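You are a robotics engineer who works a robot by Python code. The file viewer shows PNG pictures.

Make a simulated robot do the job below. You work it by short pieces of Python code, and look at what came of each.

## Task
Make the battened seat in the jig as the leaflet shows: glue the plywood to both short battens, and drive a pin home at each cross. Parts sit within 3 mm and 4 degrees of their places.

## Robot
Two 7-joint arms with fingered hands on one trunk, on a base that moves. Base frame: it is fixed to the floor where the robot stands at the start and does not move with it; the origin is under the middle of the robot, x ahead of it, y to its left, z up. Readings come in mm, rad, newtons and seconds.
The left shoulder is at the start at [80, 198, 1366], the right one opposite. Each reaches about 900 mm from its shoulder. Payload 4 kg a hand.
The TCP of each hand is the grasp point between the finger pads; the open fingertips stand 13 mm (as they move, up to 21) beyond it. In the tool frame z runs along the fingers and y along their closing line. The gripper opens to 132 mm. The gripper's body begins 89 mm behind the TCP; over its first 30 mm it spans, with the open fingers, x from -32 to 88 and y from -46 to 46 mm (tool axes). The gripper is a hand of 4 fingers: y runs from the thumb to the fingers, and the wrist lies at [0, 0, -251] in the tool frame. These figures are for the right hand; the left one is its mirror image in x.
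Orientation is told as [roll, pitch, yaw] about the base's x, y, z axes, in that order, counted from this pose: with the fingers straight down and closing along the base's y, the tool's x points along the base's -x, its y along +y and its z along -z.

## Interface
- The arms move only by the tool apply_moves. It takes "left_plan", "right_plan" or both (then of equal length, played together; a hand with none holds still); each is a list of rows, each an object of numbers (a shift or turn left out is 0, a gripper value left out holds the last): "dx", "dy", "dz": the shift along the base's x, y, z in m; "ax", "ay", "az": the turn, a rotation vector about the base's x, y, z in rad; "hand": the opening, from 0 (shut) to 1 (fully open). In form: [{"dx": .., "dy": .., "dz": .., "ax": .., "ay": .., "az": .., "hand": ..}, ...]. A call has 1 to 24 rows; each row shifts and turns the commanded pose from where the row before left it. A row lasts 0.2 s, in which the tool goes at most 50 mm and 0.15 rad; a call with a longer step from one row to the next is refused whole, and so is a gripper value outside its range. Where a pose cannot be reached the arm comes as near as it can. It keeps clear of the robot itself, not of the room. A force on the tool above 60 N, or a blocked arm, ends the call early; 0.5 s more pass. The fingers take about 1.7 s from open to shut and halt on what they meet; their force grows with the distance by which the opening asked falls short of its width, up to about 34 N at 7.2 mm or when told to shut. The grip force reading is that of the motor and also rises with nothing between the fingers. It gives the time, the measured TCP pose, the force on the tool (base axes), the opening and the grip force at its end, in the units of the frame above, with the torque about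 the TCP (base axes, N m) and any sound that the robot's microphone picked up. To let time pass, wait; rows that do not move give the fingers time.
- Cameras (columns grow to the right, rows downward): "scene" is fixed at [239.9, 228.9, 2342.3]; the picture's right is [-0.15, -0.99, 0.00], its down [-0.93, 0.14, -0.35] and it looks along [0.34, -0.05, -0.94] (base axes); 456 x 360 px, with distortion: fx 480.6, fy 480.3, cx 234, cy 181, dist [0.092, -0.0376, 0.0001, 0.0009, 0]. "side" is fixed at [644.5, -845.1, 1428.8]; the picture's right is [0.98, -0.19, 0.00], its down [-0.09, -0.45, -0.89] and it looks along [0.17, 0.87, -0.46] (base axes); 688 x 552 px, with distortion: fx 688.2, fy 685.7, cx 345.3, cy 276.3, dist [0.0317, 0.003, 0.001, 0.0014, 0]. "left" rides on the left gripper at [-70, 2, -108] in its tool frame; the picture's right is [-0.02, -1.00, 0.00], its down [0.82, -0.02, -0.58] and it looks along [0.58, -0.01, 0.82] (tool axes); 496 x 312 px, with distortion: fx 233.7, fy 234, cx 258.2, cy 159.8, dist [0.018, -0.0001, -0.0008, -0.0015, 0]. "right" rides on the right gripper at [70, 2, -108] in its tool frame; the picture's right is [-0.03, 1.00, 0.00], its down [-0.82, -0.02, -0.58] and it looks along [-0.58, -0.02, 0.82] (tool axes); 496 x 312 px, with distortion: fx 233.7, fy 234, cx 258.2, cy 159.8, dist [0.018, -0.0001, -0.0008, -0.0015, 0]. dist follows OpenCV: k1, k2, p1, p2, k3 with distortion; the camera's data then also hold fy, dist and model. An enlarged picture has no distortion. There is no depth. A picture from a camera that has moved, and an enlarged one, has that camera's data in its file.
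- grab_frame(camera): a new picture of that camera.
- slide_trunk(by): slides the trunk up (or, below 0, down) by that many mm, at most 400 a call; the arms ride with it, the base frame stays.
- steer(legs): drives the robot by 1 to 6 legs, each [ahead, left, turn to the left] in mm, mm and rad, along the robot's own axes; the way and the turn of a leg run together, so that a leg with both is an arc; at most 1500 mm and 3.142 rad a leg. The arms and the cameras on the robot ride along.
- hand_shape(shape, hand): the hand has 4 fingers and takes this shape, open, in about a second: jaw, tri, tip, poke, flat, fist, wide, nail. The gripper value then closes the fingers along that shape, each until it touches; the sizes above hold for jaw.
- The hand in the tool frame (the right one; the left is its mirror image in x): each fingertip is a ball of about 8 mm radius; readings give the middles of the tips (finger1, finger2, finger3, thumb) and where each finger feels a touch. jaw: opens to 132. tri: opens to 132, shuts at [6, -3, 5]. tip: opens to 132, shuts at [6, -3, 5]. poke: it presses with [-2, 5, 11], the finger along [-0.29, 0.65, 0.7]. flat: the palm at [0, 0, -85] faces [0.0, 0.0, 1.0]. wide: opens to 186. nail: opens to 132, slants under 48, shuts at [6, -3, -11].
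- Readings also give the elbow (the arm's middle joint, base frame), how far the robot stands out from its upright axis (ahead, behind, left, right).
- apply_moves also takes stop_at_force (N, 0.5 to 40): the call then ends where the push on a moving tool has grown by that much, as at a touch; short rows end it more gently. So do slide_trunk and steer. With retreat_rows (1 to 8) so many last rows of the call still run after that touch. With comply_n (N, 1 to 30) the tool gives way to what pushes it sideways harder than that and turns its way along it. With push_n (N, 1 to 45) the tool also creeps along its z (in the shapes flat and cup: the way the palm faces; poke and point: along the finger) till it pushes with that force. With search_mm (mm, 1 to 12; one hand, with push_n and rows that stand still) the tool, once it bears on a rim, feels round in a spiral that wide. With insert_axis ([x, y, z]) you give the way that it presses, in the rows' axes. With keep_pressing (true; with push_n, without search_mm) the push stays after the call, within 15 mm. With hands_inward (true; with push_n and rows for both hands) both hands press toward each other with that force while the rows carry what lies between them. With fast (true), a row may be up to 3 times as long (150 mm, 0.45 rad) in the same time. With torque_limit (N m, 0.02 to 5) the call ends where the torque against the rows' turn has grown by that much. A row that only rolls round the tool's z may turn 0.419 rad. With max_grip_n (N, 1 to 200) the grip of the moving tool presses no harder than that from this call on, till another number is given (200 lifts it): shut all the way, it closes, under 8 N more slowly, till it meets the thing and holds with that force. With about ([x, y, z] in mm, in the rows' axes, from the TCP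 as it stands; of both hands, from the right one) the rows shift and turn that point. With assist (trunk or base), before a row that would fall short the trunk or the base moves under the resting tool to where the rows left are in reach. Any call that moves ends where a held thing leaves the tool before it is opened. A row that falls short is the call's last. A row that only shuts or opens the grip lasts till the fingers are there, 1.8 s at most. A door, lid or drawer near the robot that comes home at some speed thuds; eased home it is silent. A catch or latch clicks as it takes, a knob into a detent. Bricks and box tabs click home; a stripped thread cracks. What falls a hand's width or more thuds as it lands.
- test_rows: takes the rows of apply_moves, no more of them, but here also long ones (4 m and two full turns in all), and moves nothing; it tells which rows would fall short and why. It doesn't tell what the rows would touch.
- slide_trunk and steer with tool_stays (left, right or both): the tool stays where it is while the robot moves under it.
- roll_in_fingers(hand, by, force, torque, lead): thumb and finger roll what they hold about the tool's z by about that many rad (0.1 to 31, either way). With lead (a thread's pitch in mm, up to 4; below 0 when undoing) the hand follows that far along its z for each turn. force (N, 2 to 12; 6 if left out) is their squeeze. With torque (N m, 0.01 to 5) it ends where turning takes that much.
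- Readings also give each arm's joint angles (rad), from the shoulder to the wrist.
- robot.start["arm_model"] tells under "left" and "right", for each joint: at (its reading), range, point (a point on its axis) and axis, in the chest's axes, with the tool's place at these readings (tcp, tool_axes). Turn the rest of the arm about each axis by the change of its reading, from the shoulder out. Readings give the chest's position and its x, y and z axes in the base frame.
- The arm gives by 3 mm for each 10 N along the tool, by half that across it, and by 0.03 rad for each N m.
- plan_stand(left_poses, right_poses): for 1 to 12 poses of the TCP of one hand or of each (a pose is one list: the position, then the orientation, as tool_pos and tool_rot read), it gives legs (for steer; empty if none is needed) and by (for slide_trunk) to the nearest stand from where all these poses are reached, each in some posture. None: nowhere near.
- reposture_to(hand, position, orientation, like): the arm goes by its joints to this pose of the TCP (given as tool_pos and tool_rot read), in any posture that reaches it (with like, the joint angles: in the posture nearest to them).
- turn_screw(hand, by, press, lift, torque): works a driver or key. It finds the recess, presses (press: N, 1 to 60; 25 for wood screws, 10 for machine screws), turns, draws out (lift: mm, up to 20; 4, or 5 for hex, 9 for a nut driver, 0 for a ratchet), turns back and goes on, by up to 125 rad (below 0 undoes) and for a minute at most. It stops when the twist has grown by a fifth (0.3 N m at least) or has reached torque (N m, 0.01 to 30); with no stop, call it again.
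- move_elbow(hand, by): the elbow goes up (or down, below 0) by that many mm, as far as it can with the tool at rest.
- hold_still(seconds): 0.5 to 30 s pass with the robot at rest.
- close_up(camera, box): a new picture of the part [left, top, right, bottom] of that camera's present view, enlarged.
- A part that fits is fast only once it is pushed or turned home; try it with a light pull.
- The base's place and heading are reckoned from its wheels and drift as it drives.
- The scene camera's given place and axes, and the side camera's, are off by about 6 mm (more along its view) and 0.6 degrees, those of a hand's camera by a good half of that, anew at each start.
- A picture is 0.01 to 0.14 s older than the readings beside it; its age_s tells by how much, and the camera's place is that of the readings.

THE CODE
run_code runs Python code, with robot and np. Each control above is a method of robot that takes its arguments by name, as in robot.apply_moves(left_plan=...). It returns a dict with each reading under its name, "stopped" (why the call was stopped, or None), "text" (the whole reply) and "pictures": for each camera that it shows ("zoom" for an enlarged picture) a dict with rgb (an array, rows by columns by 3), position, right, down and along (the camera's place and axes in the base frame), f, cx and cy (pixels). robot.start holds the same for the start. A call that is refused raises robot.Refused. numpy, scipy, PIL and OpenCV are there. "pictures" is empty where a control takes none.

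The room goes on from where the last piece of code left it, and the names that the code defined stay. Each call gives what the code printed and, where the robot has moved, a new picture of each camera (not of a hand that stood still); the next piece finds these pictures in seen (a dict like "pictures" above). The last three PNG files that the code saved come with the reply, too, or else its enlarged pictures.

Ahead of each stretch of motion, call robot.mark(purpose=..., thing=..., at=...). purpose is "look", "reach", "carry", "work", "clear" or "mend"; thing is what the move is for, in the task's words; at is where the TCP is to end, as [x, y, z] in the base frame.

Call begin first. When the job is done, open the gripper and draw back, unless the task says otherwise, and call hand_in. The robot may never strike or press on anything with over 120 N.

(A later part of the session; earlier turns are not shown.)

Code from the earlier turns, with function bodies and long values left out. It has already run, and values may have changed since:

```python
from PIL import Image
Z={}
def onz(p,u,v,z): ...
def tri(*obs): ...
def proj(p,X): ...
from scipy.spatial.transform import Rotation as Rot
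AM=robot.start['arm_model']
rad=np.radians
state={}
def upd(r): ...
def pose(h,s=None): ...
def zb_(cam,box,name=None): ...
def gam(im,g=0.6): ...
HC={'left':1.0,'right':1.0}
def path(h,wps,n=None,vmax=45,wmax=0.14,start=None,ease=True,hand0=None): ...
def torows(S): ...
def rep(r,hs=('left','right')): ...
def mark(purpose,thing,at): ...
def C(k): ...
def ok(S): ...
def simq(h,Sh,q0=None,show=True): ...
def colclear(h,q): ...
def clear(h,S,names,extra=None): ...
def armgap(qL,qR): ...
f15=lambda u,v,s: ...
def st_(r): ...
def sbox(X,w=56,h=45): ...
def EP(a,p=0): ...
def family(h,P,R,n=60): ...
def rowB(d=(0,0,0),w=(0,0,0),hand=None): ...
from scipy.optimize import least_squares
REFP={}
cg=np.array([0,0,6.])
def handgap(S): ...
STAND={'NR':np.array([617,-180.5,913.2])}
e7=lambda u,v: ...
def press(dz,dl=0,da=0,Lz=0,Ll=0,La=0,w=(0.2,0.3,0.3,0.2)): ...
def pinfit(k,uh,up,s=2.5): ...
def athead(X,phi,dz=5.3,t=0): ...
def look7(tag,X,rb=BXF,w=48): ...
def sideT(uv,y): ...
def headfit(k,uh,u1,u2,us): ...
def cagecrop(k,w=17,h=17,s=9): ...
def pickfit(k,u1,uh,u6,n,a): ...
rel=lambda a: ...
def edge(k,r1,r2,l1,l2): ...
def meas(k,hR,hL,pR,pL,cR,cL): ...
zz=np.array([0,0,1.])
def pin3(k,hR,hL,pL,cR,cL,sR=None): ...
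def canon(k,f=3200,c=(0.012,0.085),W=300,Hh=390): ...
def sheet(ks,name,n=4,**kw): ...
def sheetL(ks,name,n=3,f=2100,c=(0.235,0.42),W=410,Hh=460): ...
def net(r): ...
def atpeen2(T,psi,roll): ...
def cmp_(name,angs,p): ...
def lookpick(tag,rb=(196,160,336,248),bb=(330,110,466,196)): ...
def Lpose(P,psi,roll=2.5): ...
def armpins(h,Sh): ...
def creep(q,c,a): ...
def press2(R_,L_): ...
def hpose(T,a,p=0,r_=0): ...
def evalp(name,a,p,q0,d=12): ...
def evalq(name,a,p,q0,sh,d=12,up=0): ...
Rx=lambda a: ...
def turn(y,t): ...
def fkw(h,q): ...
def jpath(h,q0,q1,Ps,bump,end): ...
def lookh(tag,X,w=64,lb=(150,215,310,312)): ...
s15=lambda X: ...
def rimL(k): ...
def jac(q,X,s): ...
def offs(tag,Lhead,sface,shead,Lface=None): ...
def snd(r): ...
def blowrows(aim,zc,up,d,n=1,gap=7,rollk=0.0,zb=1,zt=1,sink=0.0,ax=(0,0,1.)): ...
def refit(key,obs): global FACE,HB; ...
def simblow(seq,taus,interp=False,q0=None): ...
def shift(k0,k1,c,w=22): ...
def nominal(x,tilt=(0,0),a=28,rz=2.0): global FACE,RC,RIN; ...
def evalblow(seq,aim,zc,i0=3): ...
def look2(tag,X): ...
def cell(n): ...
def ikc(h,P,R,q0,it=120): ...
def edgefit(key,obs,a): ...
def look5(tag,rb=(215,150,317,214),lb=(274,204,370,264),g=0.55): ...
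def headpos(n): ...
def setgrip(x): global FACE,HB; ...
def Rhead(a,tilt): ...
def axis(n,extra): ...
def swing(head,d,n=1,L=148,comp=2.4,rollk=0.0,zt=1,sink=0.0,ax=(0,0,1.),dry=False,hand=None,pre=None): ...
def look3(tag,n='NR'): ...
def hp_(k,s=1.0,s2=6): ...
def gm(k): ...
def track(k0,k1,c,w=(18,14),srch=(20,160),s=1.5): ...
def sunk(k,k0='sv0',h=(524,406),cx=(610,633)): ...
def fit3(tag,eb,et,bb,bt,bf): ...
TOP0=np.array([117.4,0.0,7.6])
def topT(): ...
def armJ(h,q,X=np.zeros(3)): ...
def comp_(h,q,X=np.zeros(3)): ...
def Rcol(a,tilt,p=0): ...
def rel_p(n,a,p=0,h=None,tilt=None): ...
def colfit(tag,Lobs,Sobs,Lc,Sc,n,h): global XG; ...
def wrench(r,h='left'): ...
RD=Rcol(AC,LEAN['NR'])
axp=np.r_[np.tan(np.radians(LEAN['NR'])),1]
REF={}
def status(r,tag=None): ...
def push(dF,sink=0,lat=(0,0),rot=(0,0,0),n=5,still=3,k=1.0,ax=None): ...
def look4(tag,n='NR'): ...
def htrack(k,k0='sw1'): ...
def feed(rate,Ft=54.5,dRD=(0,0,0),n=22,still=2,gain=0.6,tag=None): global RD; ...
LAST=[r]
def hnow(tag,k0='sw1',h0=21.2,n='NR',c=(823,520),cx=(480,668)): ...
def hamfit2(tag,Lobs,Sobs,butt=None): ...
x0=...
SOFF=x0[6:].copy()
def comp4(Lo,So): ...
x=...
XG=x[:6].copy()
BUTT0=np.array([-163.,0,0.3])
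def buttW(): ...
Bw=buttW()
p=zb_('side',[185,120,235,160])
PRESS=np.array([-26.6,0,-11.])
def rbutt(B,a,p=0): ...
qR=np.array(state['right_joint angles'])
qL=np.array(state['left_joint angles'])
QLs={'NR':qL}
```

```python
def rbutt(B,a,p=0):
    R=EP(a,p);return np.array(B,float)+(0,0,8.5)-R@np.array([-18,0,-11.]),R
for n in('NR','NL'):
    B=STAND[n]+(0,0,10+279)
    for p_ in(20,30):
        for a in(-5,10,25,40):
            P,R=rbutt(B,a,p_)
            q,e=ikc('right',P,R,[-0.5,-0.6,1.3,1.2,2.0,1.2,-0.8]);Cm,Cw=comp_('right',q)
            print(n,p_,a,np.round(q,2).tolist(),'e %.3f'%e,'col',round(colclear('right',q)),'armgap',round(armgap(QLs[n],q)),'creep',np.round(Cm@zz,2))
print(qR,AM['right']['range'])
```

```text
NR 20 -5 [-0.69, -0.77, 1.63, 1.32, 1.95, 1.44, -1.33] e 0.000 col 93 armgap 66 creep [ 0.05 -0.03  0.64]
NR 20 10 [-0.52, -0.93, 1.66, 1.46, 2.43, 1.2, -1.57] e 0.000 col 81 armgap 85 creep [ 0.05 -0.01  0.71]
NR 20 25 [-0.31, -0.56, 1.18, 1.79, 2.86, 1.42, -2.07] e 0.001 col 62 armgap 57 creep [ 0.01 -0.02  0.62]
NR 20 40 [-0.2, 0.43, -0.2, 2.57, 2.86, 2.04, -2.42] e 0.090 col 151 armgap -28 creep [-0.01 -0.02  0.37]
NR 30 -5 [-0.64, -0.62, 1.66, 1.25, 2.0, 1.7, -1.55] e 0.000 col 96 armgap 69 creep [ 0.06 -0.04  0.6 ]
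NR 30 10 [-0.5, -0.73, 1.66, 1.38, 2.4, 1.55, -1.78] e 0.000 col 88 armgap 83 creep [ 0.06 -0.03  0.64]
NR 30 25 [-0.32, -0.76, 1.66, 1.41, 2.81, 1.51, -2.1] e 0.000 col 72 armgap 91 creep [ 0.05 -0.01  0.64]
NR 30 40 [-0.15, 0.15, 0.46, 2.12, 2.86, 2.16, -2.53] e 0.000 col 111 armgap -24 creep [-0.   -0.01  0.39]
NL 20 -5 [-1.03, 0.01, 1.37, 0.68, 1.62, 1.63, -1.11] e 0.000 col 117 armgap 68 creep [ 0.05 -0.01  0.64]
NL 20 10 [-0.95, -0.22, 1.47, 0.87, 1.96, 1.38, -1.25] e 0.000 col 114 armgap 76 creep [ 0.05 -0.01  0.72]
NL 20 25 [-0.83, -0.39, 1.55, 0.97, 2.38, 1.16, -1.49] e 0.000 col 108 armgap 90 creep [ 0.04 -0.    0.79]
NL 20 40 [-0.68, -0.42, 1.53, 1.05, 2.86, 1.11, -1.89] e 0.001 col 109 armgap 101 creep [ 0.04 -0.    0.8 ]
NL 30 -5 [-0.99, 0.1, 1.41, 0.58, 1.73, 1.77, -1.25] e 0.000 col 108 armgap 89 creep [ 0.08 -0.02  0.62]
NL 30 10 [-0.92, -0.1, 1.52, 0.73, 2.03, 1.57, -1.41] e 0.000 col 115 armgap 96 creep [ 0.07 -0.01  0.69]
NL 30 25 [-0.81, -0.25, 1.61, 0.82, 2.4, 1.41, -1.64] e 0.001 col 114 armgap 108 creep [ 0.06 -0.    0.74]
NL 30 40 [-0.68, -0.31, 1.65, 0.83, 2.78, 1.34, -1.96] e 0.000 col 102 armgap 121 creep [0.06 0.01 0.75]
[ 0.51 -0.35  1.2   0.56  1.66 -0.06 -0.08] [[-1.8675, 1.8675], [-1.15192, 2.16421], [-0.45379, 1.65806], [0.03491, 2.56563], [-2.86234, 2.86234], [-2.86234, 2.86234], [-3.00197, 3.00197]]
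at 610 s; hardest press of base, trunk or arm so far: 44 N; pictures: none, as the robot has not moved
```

```python
Bw=np.array([618.8,-179.8,1200.3])
for a,p_ in((0,12),(-5,18),(5,15),(-8,10)):
    Pb,Rb=rbutt(Bw+(0,0,10),a,p_)
    WR=[((742,-545,1075),EP(-24,10)),((722,-400,1175),EP(-17,p_)),((668,-265,1245),EP(a-6,p_)),(Pb+(3,-12,10),EP(a-1,p_)),(Pb,Rb)]
    SR=path('right',WR,hand0=12/132);Q=simq('right',SR)
    S={'right':SR,'left':[pose('left')+(0.0,)]*len(SR)}
    print(a,p_,len(SR),'col',min(round(colclear('right',q)) for q in Q),'arms',[round(armgap(qL,q)) for q in Q],'hands',handgap(S)[-6:],ok({'right':SR}))
F_=family('right',Pb,Rb,60)
for q in [q for q in F_ if q[5]>0][::3]: print(np.round(q,2).tolist(),round(colclear('right',q)),round(armgap(qL,q)))
```

```text
right end [-0.66, -0.91, 1.63, 1.39, 2.02, 1.16, -1.21] min [-0.66, -0.92, 1.2, 0.33, 1.63, -0.06, -1.32] max [0.51, -0.34, 1.66, 1.4, 2.34, 1.17, -0.07] err 0.001
0 12 16 col -3 arms [59, 55, 51, 50, 40, 38, 42, 50, 60, 67, 74, 81, 80, 77, 74, 68] hands [76 46 19 11  9  2] True
right end [-0.7, -0.76, 1.63, 1.32, 1.93, 1.41, -1.31] min [-0.7, -0.77, 1.2, 0.33, 1.63, -0.06, -1.41] max [0.51, -0.34, 1.66, 1.33, 2.44, 1.43, -0.07] err 0.001
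-5 18 16 col -2 arms [59, 55, 51, 50, 41, 41, 50, 61, 69, 72, 77, 82, 78, 74, 71, 66] hands [77 49 24 13  9  2] True
right end [-0.6, -0.91, 1.63, 1.44, 2.23, 1.15, -1.38] min [-0.6, -0.92, 1.2, 0.33, 1.63, -0.06, -1.49] max [0.51, -0.34, 1.66, 1.45, 2.41, 1.17, -0.07] err 0.001
5 15 16 col -3 arms [59, 55, 51, 50, 41, 39, 46, 56, 66, 72, 80, 87, 89, 85, 82, 77] hands [78 48 22 11  9  2] True
right end [-0.75, -0.83, 1.64, 1.27, 1.75, 1.29, -1.07] min [-0.75, -0.85, 1.2, 0.33, 1.63, -0.06, -1.14] max [0.51, -0.34, 1.66, 1.29, 2.3, 1.3, -0.07] err 0.001
-8 10 16 col -3 arms [59, 55, 51, 50, 40, 37, 40, 46, 55, 62, 67, 70, 66, 64, 62, 57] hands [71 44 19 11  9  2] True
[-1.49, -0.45, 0.64, 2.29, 0.87, 2.17, -1.66] 124 69
[-1.49, -0.66, 0.9, 2.14, 0.89, 2.16, -1.55] 145 71
[-1.49, -1.14, 1.44, 1.83, 0.96, 2.12, -1.27] 187 71
[-1.49, -0.13, 0.16, 2.56, 0.84, 2.18, -1.78] 96 59
[-1.49, -0.21, 0.3, 2.49, 0.85, 2.18, -1.76] 102 61
[-1.49, -1.14, 1.43, 1.83, 0.96, 2.12, -1.27] 187 71
at 610 s; hardest press of base, trunk or arm so far: 44 N; pictures: scene, side
```

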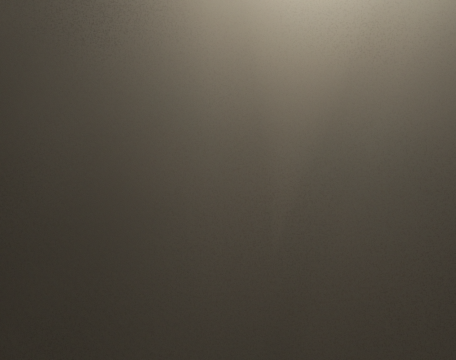

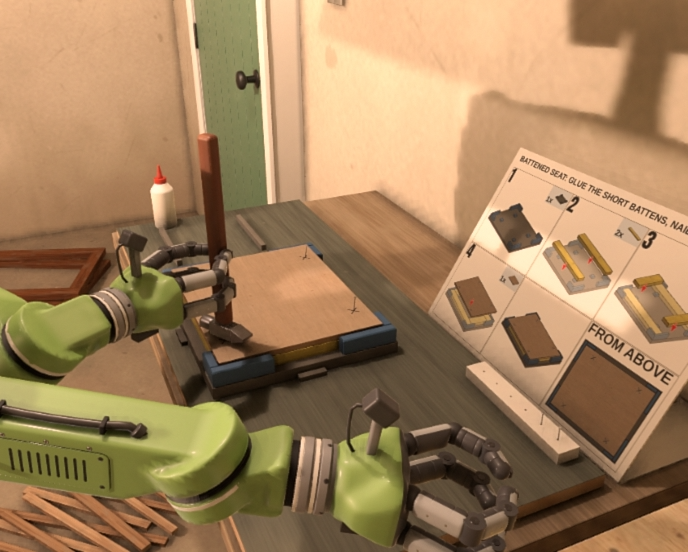

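```python
a,p_=0,16;Pb,Rb=rbutt(Bw+(0,0,11),a,p_)
for W_ in ([(780,-535,1060),(800,-390,1150),(740,-255,1235)],[(785,-520,1035),(810,-370,1105),(760,-245,1205)],[(790,-520,1020),(815,-360,1075),(775,-235,1180)]):
    WR=[(W_[0],EP(-24,11)),(W_[1],EP(-18,14)),(W_[2],EP(a-8,p_)),(Pb+(26,-6,16),EP(a-1,p_)),(Pb,Rb)]
    SR=path('right',WR,hand0=12/132);Q=simq('right',SR)
    S={'right':SR,'left':[pose('left')+(0.0,)]*len(SR)}
    print(len(SR),'col',[round(colclear('right',q)) for q in Q],'arms',[round(armgap(qL,q)) for q in Q],'hands',handgap(S),'leaf',clear('right',SR,['leaf'])['leaf'].min(),ok({'right':SR}))
```

```text
right end [-0.65, -0.85, 1.64, 1.38, 2.07, 1.27, -1.32] min [-0.65, -0.85, 1.2, 0.16, 1.63, -0.06, -1.37] max [0.51, -0.34, 1.66, 1.38, 2.25, 1.28, -0.08] err 0.001
17 col [59, 57, 52, 48, 42, 32, 26, 27, 33, 39, 48, 59, 74, 92, 92, 90, 90] arms [59, 53, 46, 43, 45, 41, 40, 47, 54, 59, 60, 63, 65, 65, 70, 72, 71] hands [156 147 133 120 111  99  79  68  67  63  62  49  34  29  31  13   3] leaf 223 True
right end [-0.65, -0.85, 1.64, 1.38, 2.07, 1.27, -1.32] min [-0.65, -0.85, 1.2, 0.15, 1.63, -0.06, -1.37] max [0.51, -0.34, 1.66, 1.38, 2.18, 1.28, -0.08] err 0.0
18 col [59, 58, 55, 52, 47, 42, 38, 38, 41, 44, 49, 57, 66, 79, 95, 92, 90, 90] arms [59, 51, 39, 28, 21, 21, 27, 31, 36, 44, 48, 52, 56, 59, 62, 69, 72, 71] hands [156 146 130 114 100  76  61  42  30  31  28  25  19  12  20  30  13   3] leaf 208 True
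right end [-0.65, -0.85, 1.64, 1.38, 2.07, 1.27, -1.32] min [-0.65, -0.85, 1.2, 0.12, 1.63, -0.06, -1.37] max [0.51, -0.27, 1.66, 1.38, 2.17, 1.28, -0.08] err 0.0
18 col [59, 60, 59, 58, 55, 49, 45, 47, 50, 51, 54, 61, 69, 80, 95, 92, 90, 90] arms [59, 51, 37, 23, 11, 7, 8, 15, 25, 37, 39, 46, 52, 55, 60, 69, 72, 71] hands [156 146 131 115  94  66  45  28  13  10  11   1   0   2  13  31  13   3] leaf 194 True
at 610 s; hardest press of base, trunk or arm so far: 44 N; pictures: scene, side
```

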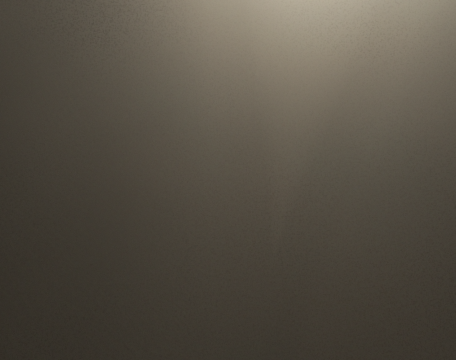

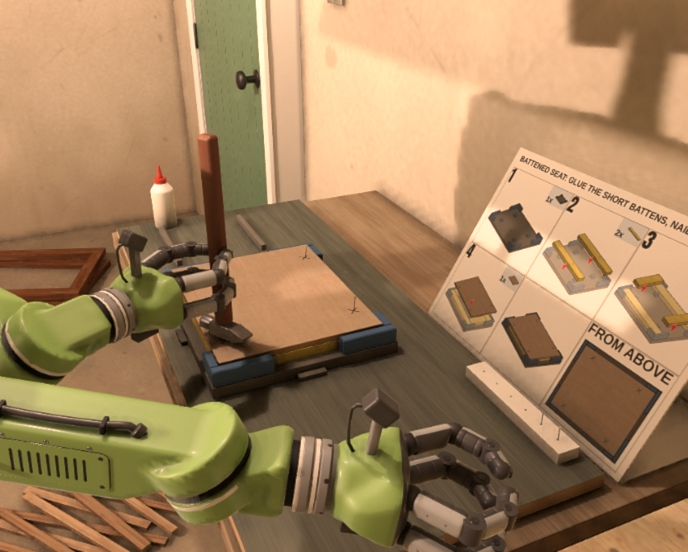

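```python
W_=[(783,-530,1055),(803,-385,1145),(742,-253,1235)]
WR=[(W_[0],EP(-24,11),0.0),(W_[1],EP(-18,14)),(W_[2],EP(a-8,p_)),(Pb+(26,-6,16),EP(a-1,p_)),(Pb,Rb)]
SR=path('right',WR,hand0=12/132);Q=simq('right',SR);cr=[round(colclear('right',q)) for q in Q];ag=[round(armgap(qL,q)) for q in Q];print(cr,ag)
Rr=torows(SR);n=len(Rr);Cm,Cw=comp_('left',qL);pr=np.zeros(n);pr[:6]=np.sin(np.pi*(np.arange(6)+0.5)/6);pr/=pr.sum()
L=[rowB(Cm@zz*12*a_,Cw@zz*12*a_) for a_ in pr]
if min(cr)>=24 and min(ag)>30 and ok({'right':SR}):
    mark('reach',"butt of the hammer, to press with both hands",Pb)
    r=upd(robot.apply_moves(left_plan=L,right_plan=Rr));HC['right']=0;rep(r,('right',));status(r);LAST[0]=r;st_(r)
    qR=np.array(state['right_joint angles']);print(round(colclear('right',qR)),round(armgap(np.array(state['left_joint angles']),qR)))
    Z['Rb1']=zb_('right',[190,150,330,238]);Image.fromarray(gam(Z['Rb1']['rgb'],0.7)).resize((1240,780),Image.BICUBIC).save('z2.png')
    Z['sb1']=zb_('side',[175,100,245,156]);Image.fromarray(gam(Z['sb1']['rgb'],0.8)).resize((1032,828),Image.BICUBIC).save('z3.png')
```

```text
right end [-0.65, -0.85, 1.64, 1.38, 2.07, 1.27, -1.32] min [-0.65, -0.85, 1.2, 0.18, 1.63, -0.06, -1.37] max [0.51, -0.34, 1.66, 1.38, 2.23, 1.28, -0.08] err 0.0
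[59, 57, 53, 49, 44, 35, 29, 30, 35, 41, 48, 59, 73, 92, 92, 90, 90] [59, 53, 44, 39, 39, 37, 38, 44, 52, 58, 60, 62, 65, 65, 70, 72, 71]
t 614.6 stopped None
right [ 640.37 -178.94 1231.2 ] rpy [ -0.34  74.03 179.43] F [ 0.22 -0.36 -0.2 ] T [-0.01, -0.03, 0.02] gap 0.3 grip 5.6 q [-0.648, -0.85, 1.644, 1.365, 2.068, 1.255, -1.306]
  > left_touch: [[-19.0, 13.7, 3.4], [18.3, 10.8, 3.5], [19.6, -13.7, 3.5], [-20.3, -10.6, 4.3]]
  > left joints allow a turn about the tool's z of: [0.524, -5.585]
  > right joints allow a turn about the tool's z of: [4.712, -1.571]
  > hardest press of base, trunk or arm so far: 44 N
  > stops so far: 3
t 614.6 None F [ 0.2  0.1 40.1] dir deg [0.3 0.2] Tgrip [-0.02  0.07  0.03] rot err [-0.2   0.19 -0.08] P-ref [ -2.7  10.3 -28.7] gap 20.3 grip 33.9
614.6 gap 0.3 grip 5.6 [[19.1, 4.7, -11.2], [-17.9, 5.2, -10.6], [-18.0, -4.3, -11.1], [19.6, -7.2, -11.0]] None
90 70
at 615 s; hardest press of base, trunk or arm so far: 44 N; pictures: scene, right, left, side, z2.png, z3.png
```

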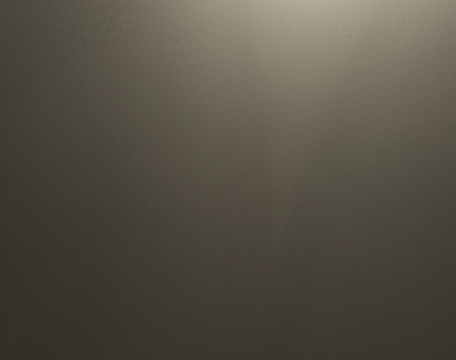

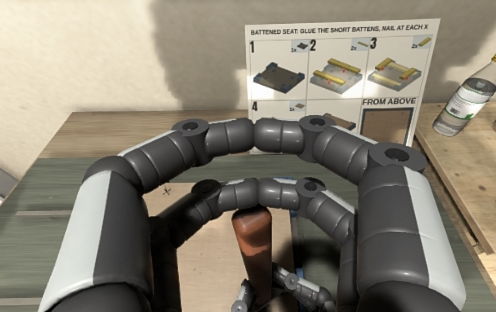

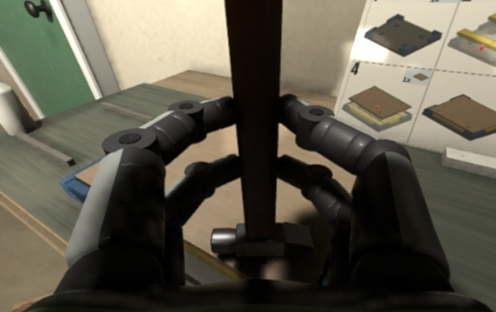

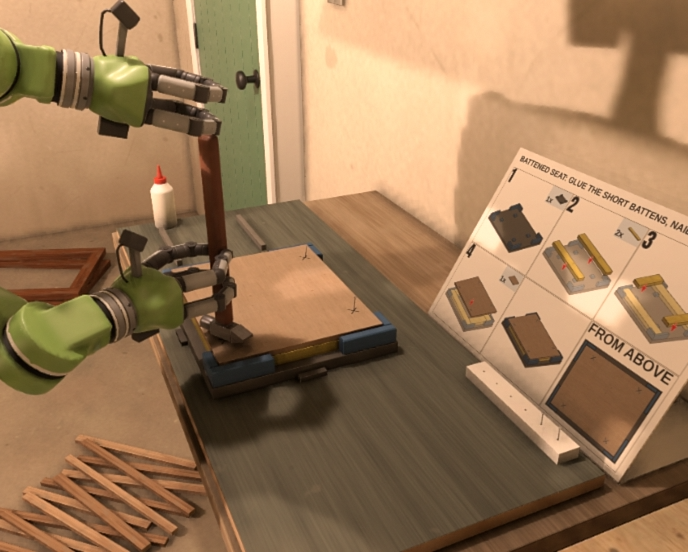

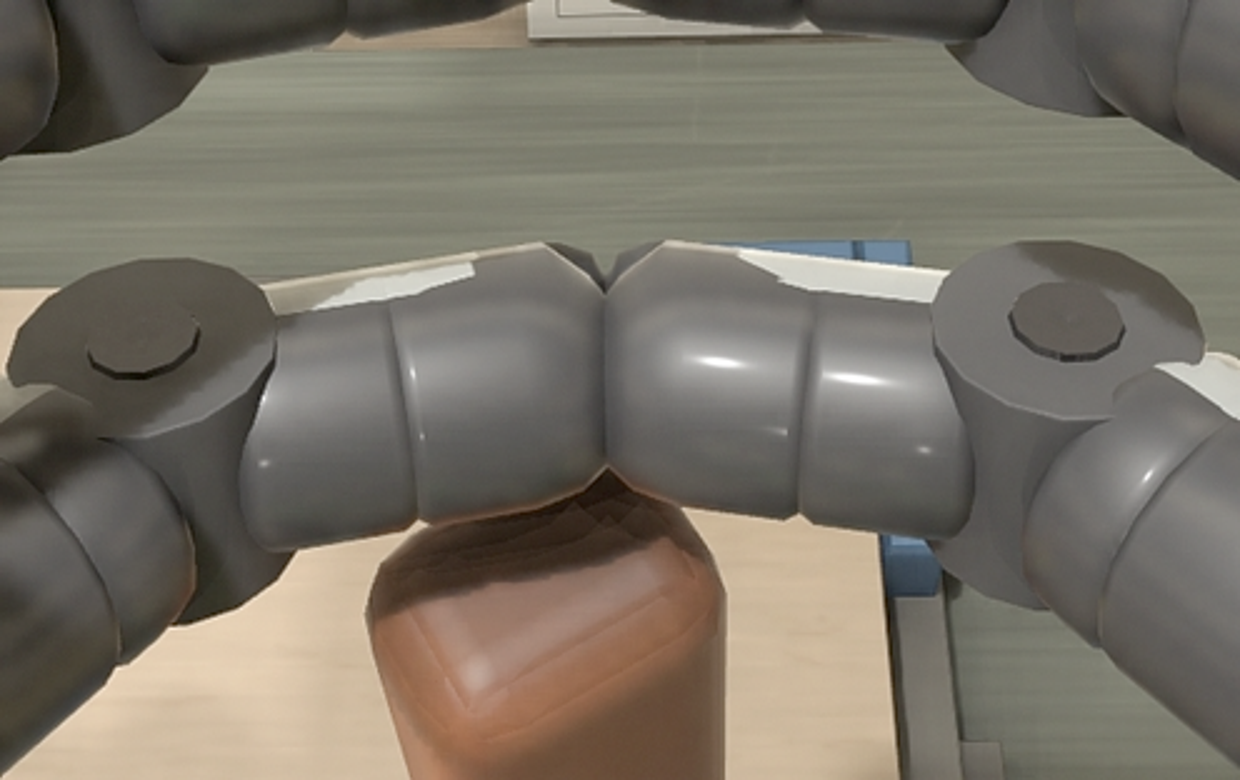

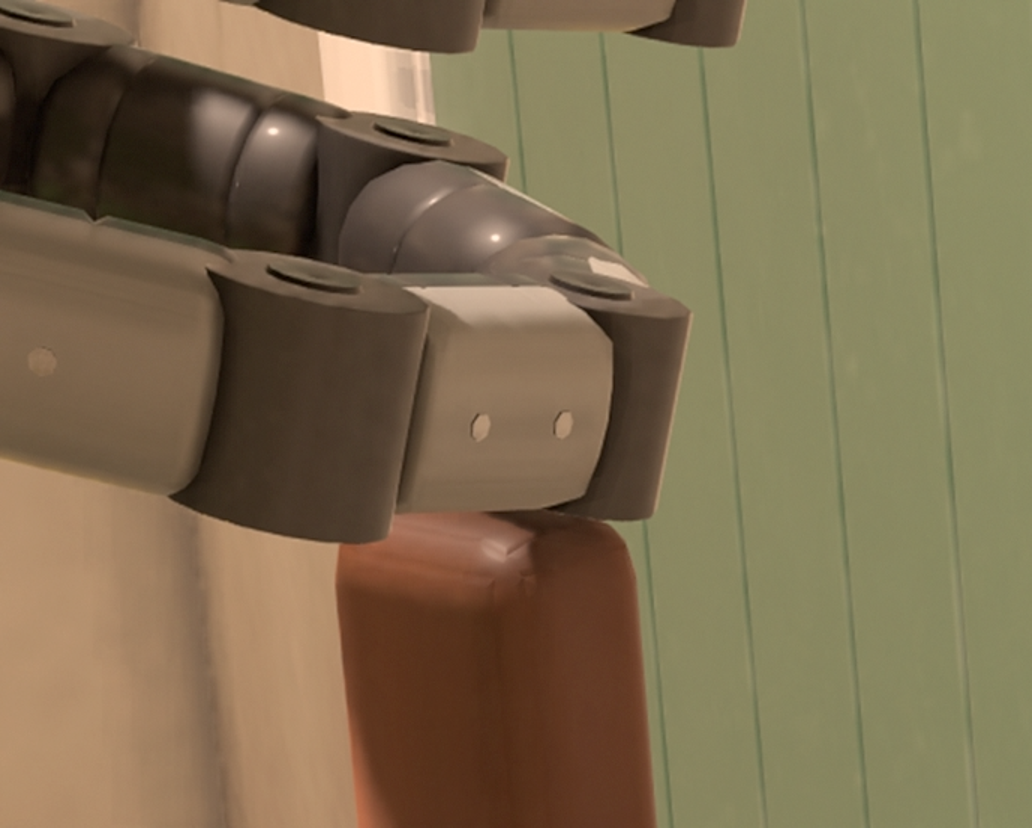

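```python
qr,qs=C('Rb1'),C('sb1');P,R=qr['toolf'];bc=P+R@np.array([-18,0.3,-11.])
for zb in(1197,1200,1203):
    c1,c2,c3=[onz(qr,*f15(*uv,2.5),zb) for uv in((405,595),(470,708),(690,585))];print(zb,np.round((c1+c3)/2,1),'rel balls',np.round((c1+c3)/2-bc,1),'sides',np.linalg.norm(c1-c2).round(1),np.linalg.norm(c3-c2).round(1))
X,e=tri((qr,*f15(690,585,2.5)),(qs,*f15(510,552,1.5)));print('corner',X,e)
print('balls',bc,'Pb',Pb,'butt by left',buttW(),state['chest position'])
# the knuckle hub of the near lower finger, as a check of the side camera here
print((proj(qs,bc)+0.5)*1.5,(proj(qs,Bw+x[6:])+0.5)*1.5)
```

```text
1197 [ 620.2 -174.  1197. ] rel balls [ -4.3   4.5 -19.7] sides 9.4 17.0
1200 [ 618.7 -174.1 1200. ] rel balls [ -5.8   4.4 -16.7] sides 9.2 16.6
1203 [ 617.3 -174.3 1203. ] rel balls [ -7.2   4.3 -13.7] sides 8.9 16.2
corner [ 620.01 -183.74 1197.66] [0.1, 0.1]
balls [ 624.49 -178.55 1216.69] Pb [ 634.34 -179.8  1234.07] butt by left [ 619.02 -177.42 1202.05] [120.8, -132.1, 1363.4]
[525.05 298.5 ] [477.2  523.91]
at 615 s; hardest press of base, trunk or arm so far: 44 N; pictures: none, as the robot has not moved
```

```python
XR=np.array([-26,0.3,-13.])
def trunk(z): return np.array([-0.095*z/1040,-0.01,0.045]),np.array([0,-rad(0.0053),0])
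def rc():
    P,R=pose('right');return P+R@XR
d=np.array([-4.6,4.0,-10.5]);Cr3,_=comp_('right',qR,XR);tR,tw=trunk(1210);tL,_=trunk(1020)
dF=10;d2=-(Cr3@zz+tR)*dF
Rr=[rowB(d*a_) for a_ in(0.25,0.35,0.25,0.15)]+[rowB(d2*a_) for a_ in(0.3,0.4,0.3)]+[rowB()]*3
L=[rowB()]*4+[rowB(-tL*dF*a_,-tw*dF*a_) for a_ in(0.3,0.4,0.3)]+[rowB()]*3
mark('work','drive the near right pin home, pressing the hammer with both hands',pose('right')[0]+d-(0,0,8))
r=upd(robot.apply_moves(left_plan=L,right_plan=Rr));LAST[0]=r;status(r);print('right',wrench(r,'right'),rc());st_(r)
Z['Rb2']=zb_('right',[190,150,330,238]);Image.fromarray(gam(Z['Rb2']['rgb'],0.7)).resize((1240,780),Image.BICUBIC).save('z3.png')
look4('w8')
```

```text
t 616.7 None F [-1.   2.8 40. ] dir deg [-1.3  3.8] Tgrip [-0.09  0.   -0.  ] rot err [-0.24  0.15 -0.14] P-ref [ -2.9  10.9 -29.2] gap 20.3 grip 34.3
right (array([ 0.86, -0.93, 13.2 ]), array([-0.05,  0.16,  0.01])) [ 614.6  -176.4  1199.43]
616.7 gap 0.3 grip 5.7 [[19.1, 4.7, -11.2], [-17.9, 5.2, -10.6], [-18.0, -4.3, -11.1], [19.6, -7.2, -11.0]] None
at 617 s; hardest press of base, trunk or arm so far: 44 N; pictures: scene, right, side, z3.png, z2.png
```

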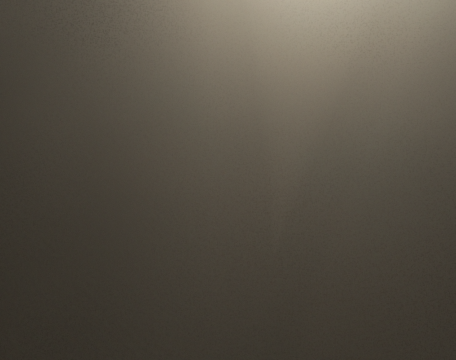

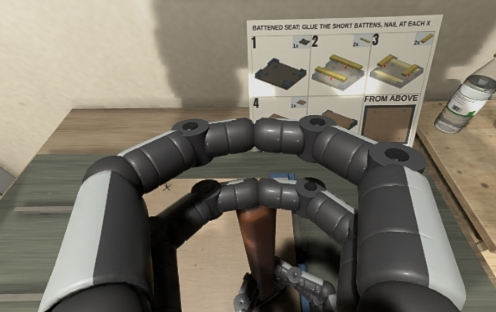

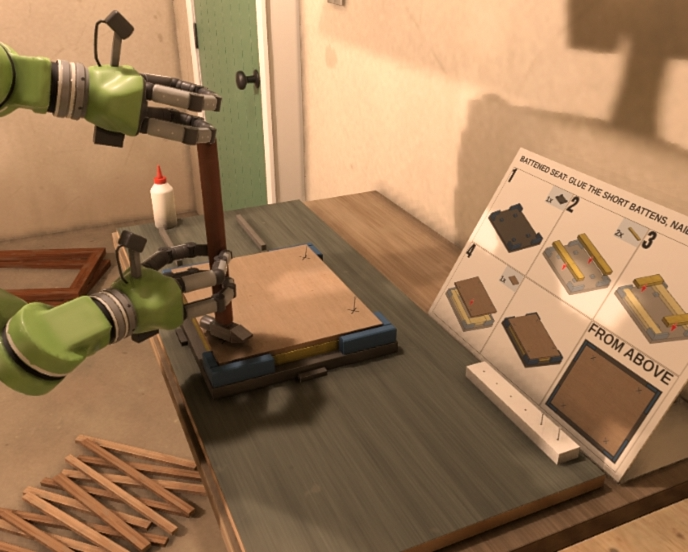

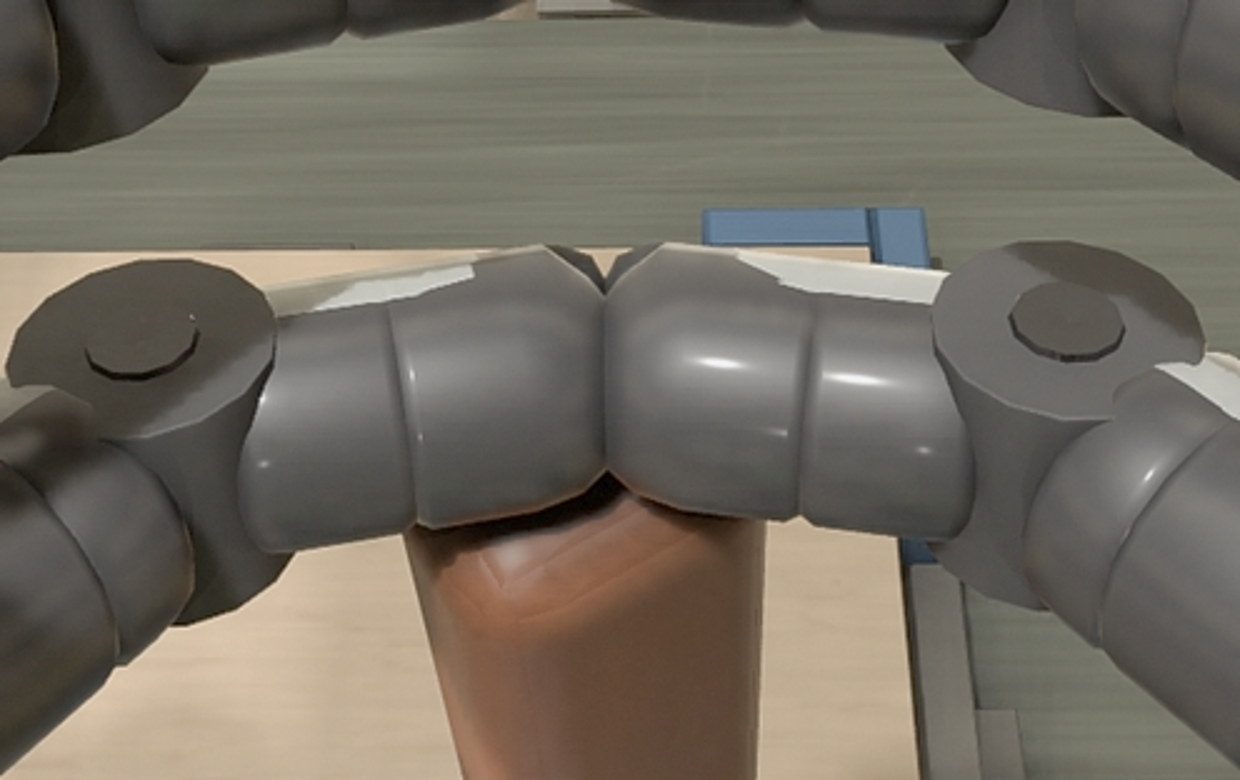

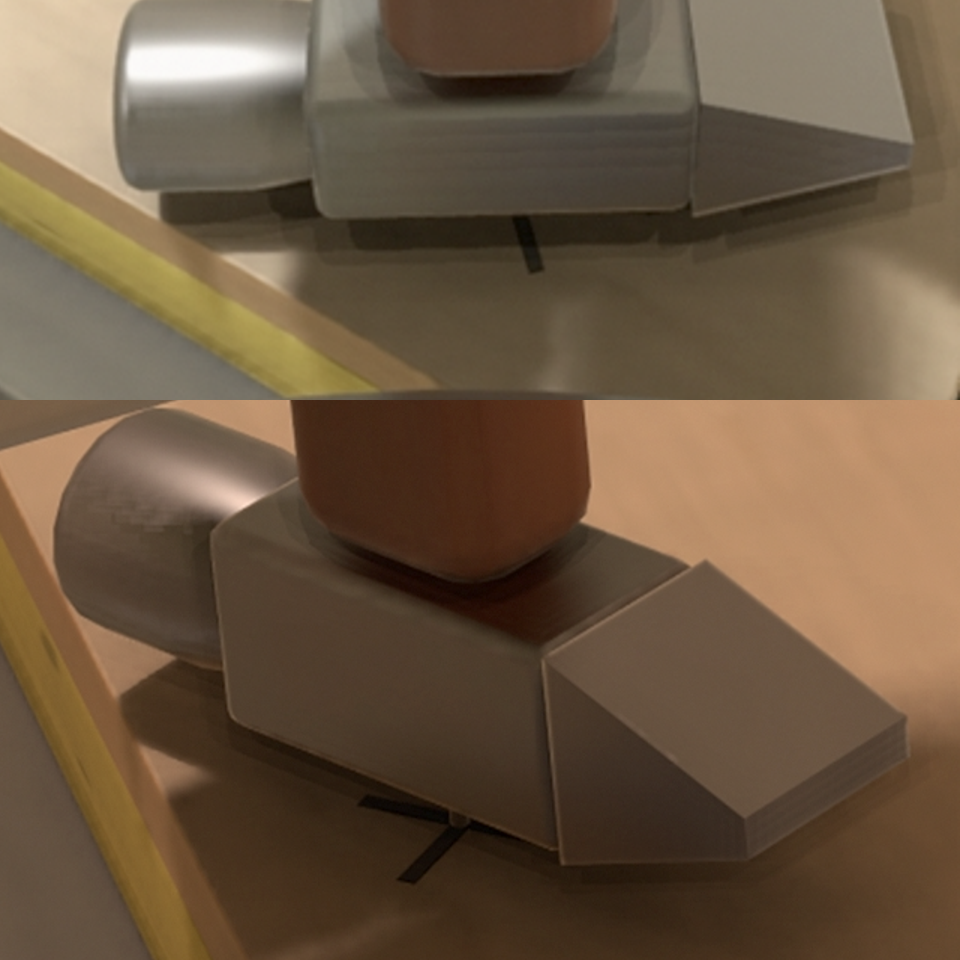

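```python
REF['B']=np.array([615.0,-176.8])
def feed2(rate,FL=42,FR=53,dRD=(0,0,0),n=10,still=2,maxd=20):
    global RD
    r=LAST[0];F,T=wrench(r);F2,_=wrench(r,'right');P,R=pose('left');e=Rot.from_matrix(R@RD.T).as_rotvec()
    wd=np.radians(dRD);RD=Rot.from_rotvec(wd).as_matrix()@RD;col=COL[0].copy();COL[0]=Rot.from_rotvec(wd).apply(col)
    Cm,Cw=comp_('left',np.array(state['left_joint angles']));C2,_=comp_('right',np.array(state['right_joint angles']),XR)
    dL=float(np.clip(FL-F@col,-maxd,maxd));dR=float(np.clip(FR-F2@col,-maxd,maxd));tR,tw=trunk(1210);tL,_=trunk(1020)
    lat=(F-col*(F@col))[:2];eb=REF['B']-rc()[:2]
    l1=-Cm@col*dL-tL*(dL+dR)+np.r_[lat/1.5*0.7,0];w1=-Cw@col*dL-tw*(dL+dR)-0.6*e
    r1=-C2@col*dR-tR*(dL+dR)+np.r_[np.clip(eb*0.6,-3,3),0]
    s=-axp/np.linalg.norm(axp)*rate*0.2*(n+still);l2=s+np.cross(wd,col*topT()[0]);r2=s+np.cross(wd,col*280);REF['B']=REF['B']+r2[:2]
    p1=np.zeros(n);m=min(n,6);p1[:m]=np.sin(np.pi*(np.arange(m)+0.5)/m);p1/=p1.sum()
    r=upd(robot.apply_moves(left_plan=[rowB(l1*a+l2/n,w1*a+wd/n) for a in p1]+[rowB()]*still,right_plan=[rowB(r1*a+r2/n) for a in p1]+[rowB()]*still));LAST[0]=r
    F,T=wrench(r);F2,_=wrench(r,'right');P,R=pose('left')
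    print('t',r['t'],r['stopped'],'L',np.round(F,1),'R',np.round(F2,1),'sum',np.round(F+F2+(0,0,2.65),1),'rot',np.round(np.degrees(Rot.from_matrix(R@RD.T).as_rotvec()),1),'Lz %.1f'%P[2],'butt',np.round(rc()-np.r_[REF['B'],0],1));return r
COL=[zz.copy()]
r=feed2(0.3,FL=42,FR=33,n=6)
if not r['stopped']: r=feed2(0.5,FL=42,FR=50,n=7)
look4('w9');Z['Rb3']=zb_('right',[190,150,330,238]);Image.fromarray(gam(Z['Rb3']['rgb'],0.7)).resize((620,390),Image.BICUBIC).save('z3.png')
```

```text
t 618.5 None L [-2.2 -0.8 40.8] R [ 2.2  0.4 34.3] sum [-0.1 -0.4 77.7] rot [-0.1  0.4 -0.1] Lz 1025.4 butt [  -0.5    1.3 1199.3]
t 620.9 None L [-2.  -1.3 40.4] R [ 2.9  0.7 49.5] sum [ 0.8 -0.6 92.5] rot [-0.   0.4 -0.1] Lz 1023.3 butt [   0.6   -0.1 1196.2]
at 624 s; hardest press of base, trunk or arm so far: 44 N; pictures: scene, right, left, side, z2.png, z3.png
```

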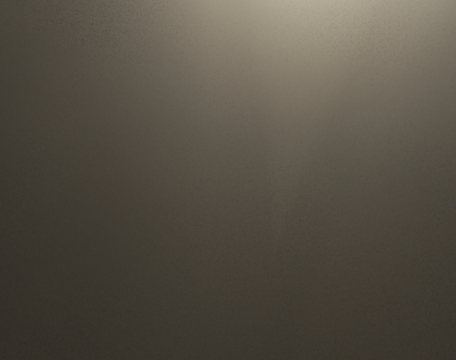

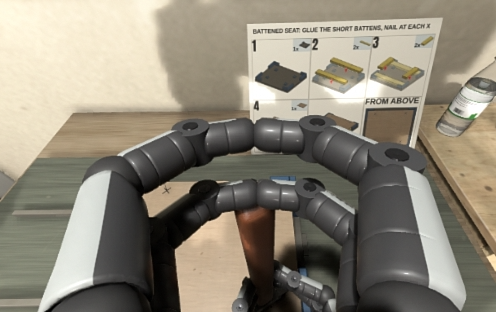

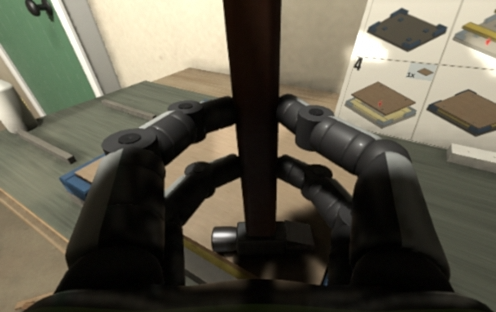

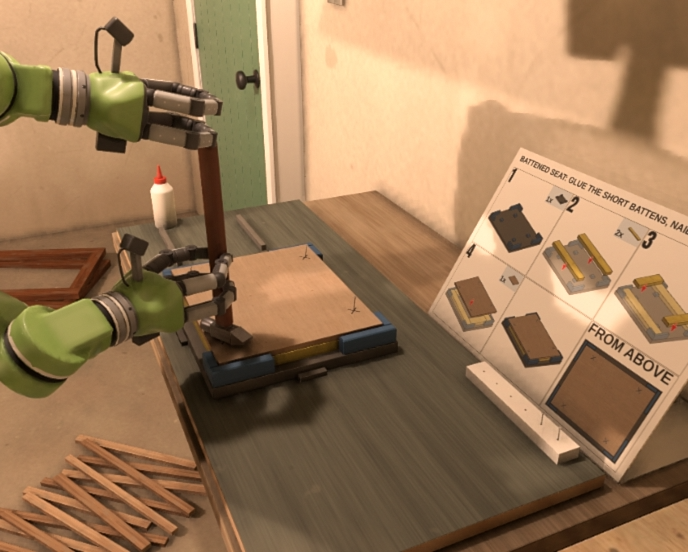

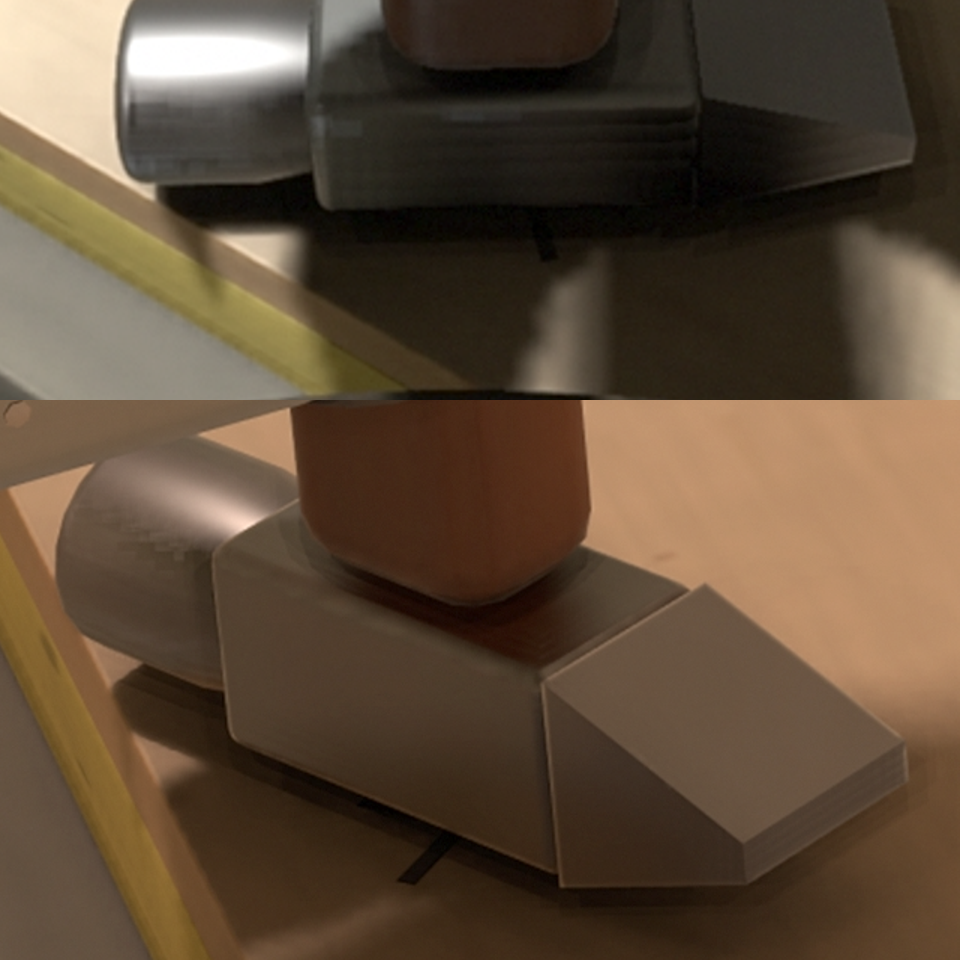

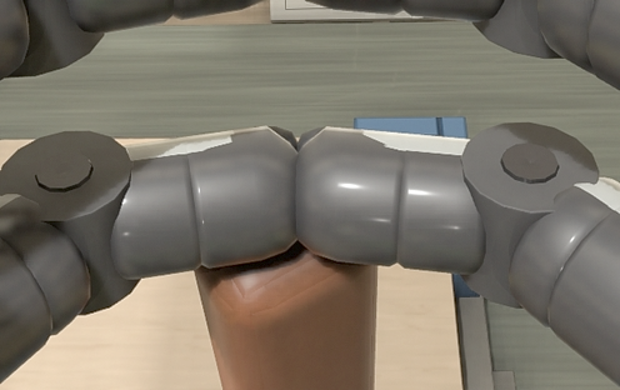

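```python
def hcorn(tag,k0,h0,n='NR',cs=((632,678),(304,532))):
    Z['s'+tag]=zb_('side',sbox(STAND[n]+(0,0,20),64,51));o=[track(k0,'s'+tag,c,w=(16,16),srch=(14,60)) for c in cs]
    h=h0-np.mean([a[1] for a,_ in o])/10.1;print('   height %.2f'%h,[(np.round(a,1).tolist(),round(float(s),2)) for a,s in o]);return h
for i in range(2):
    r=feed2(0.45,FL=44,FR=53,n=20);h=hcorn('x0','sw9',5.0)
    if r['stopped']: break
look4('x0')
```

```text
t 631.8 None L [-2.2  1.2 39.5] R [ 2.5  0.1 50.4] sum [ 0.3  1.3 92.6] rot [0.1 0.4 0.1] Lz 1018.3 butt [   0.     0.6 1193.4]
   height 3.35 [([-3.0, 18.0], 0.96), ([-2.7, 15.3], 0.92)]
t 636.9 None L [-0.4 -0.1 46.1] R [ 1.8  1.5 55.6] sum [  1.4   1.3 104.3] rot [-0.   0.1  0.1] Lz 1019.1 butt [  -0.1    0.8 1193.2]
   height 3.25 [([-7.8, 18.1], 0.95), ([-6.0, 17.3], 0.94)]
at 637 s; hardest press of base, trunk or arm so far: 44 N; pictures: scene, side, z2.png
```

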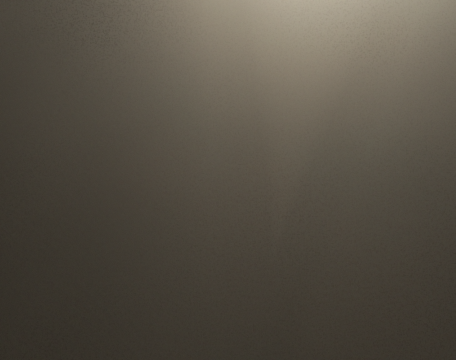

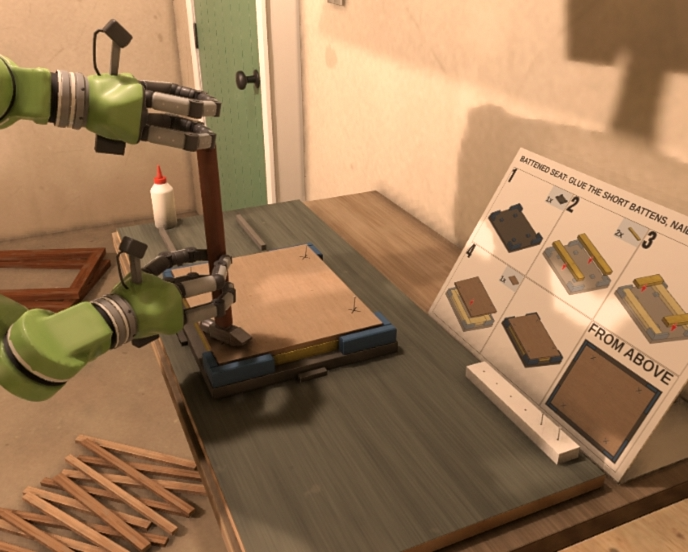

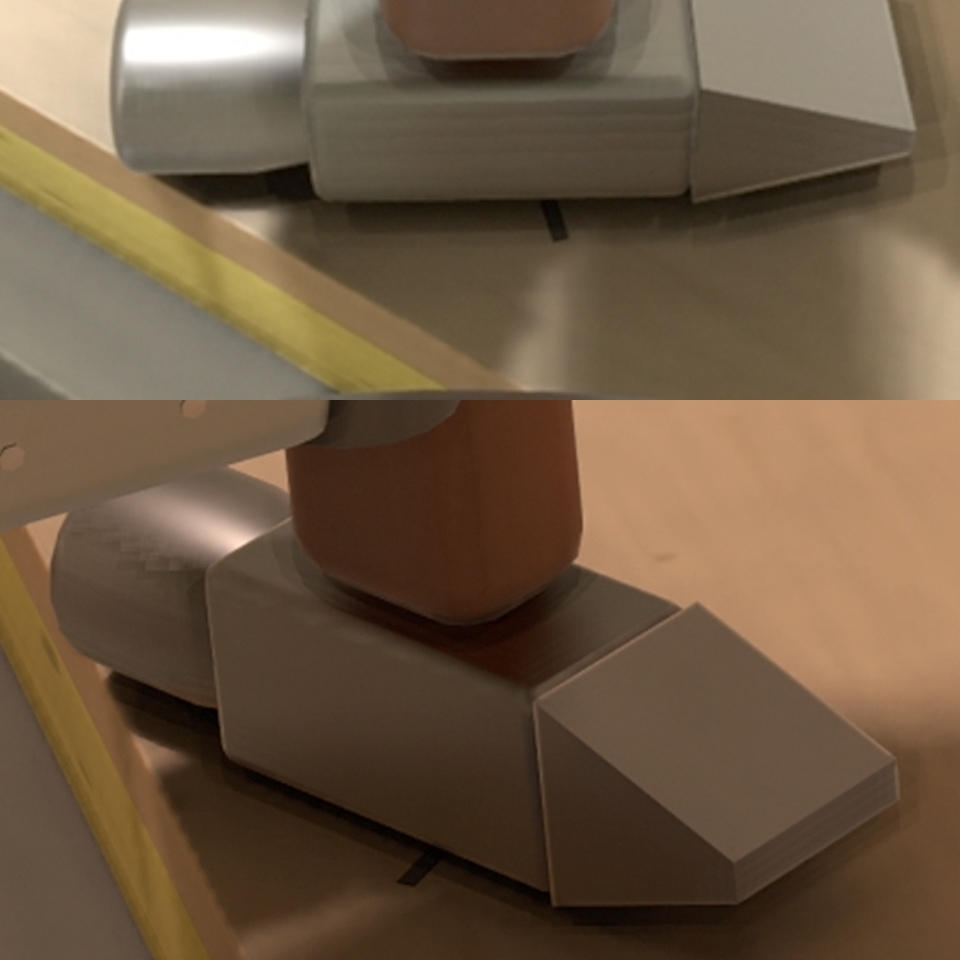

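```python
def gapfit(tag,Lbf,Sbf,Larm,Sarm,Sfc=None):
    ql,qs=C('L'+tag),C('s'+tag)
    a,e1=tri((ql,*f15(Lbf[0]+280,Lbf[1]+120,2.5)),(qs,*f15(Sbf[0]+72,Sbf[1]-200,1.5)));b,e2=tri((ql,*f15(Larm[0]+280,Larm[1]+120,2.5)),(qs,*f15(Sarm[0]+72,Sarm[1]-200,1.5)))
    print(tag,'bf',np.round(a,1),e1,'arm end',np.round(b,1),e2,'bf above wood %.2f'%(a-b)[2])
gapfit('x0',(693,203),(553,906),(561,240),(405,883))
gapfit('w9',(696,211),(560,887),(548,261),(406,883))
gapfit('w8',(694,217),(562,865),(536,272),(406,882))
gapfit('w7',(691,213),(556,856),(532,268),(406,882))
gapfit('w6',(692,252),(556,824),(530,324),(406,881))
gapfit('w4',(706,274),(550,766),(546,376),(406,882))
gapfit('w2',(697,288),(558,744),(534,392),(407,880))
Z['sx0z']=zb_('side',sbox(STAND['NR']+(0,0,4),40,32));Image.fromarray(gam(Z['sx0z']['rgb'],0.55)).resize((1032,828),Image.BICUBIC).save('z3.png')
```

```text
x0 bf [ 619.  -198.9  914.3] [1.1, 1.1] arm end [ 609.2 -188.4  913.2] [1.1, 1.1] bf above wood 1.13
w9 bf [ 619.  -200.5  916.8] [0.6, 0.6] arm end [ 608.7 -188.3  912.8] [0.5, 0.5] bf above wood 4.05
w8 bf [ 618.7 -202.4  919.9] [0.4, 0.4] arm end [ 608.6 -188.8  913.2] [0.4, 0.4] bf above wood 6.75
w7 bf [ 618.1 -203.   921.4] [0.4, 0.4] arm end [ 608.6 -189.   913.3] [0.5, 0.5] bf above wood 8.07
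w6 bf [ 618.2 -204.5  925.6] [0.6, 0.6] arm end [ 608.8 -188.5  913.1] [0.6, 0.6] bf above wood 12.42
w4 bf [ 618.2 -204.5  931.4] [0.7, 0.7] arm end [ 608.8 -188.4  912.9] [0.5, 0.5] bf above wood 18.45
w2 bf [ 618.8 -204.6  933.2] [0.4, 0.4] arm end [ 609.2 -187.9  912.9] [0.7, 0.7] bf above wood 20.33
at 637 s; hardest press of base, trunk or arm so far: 44 N; pictures: z3.png
```

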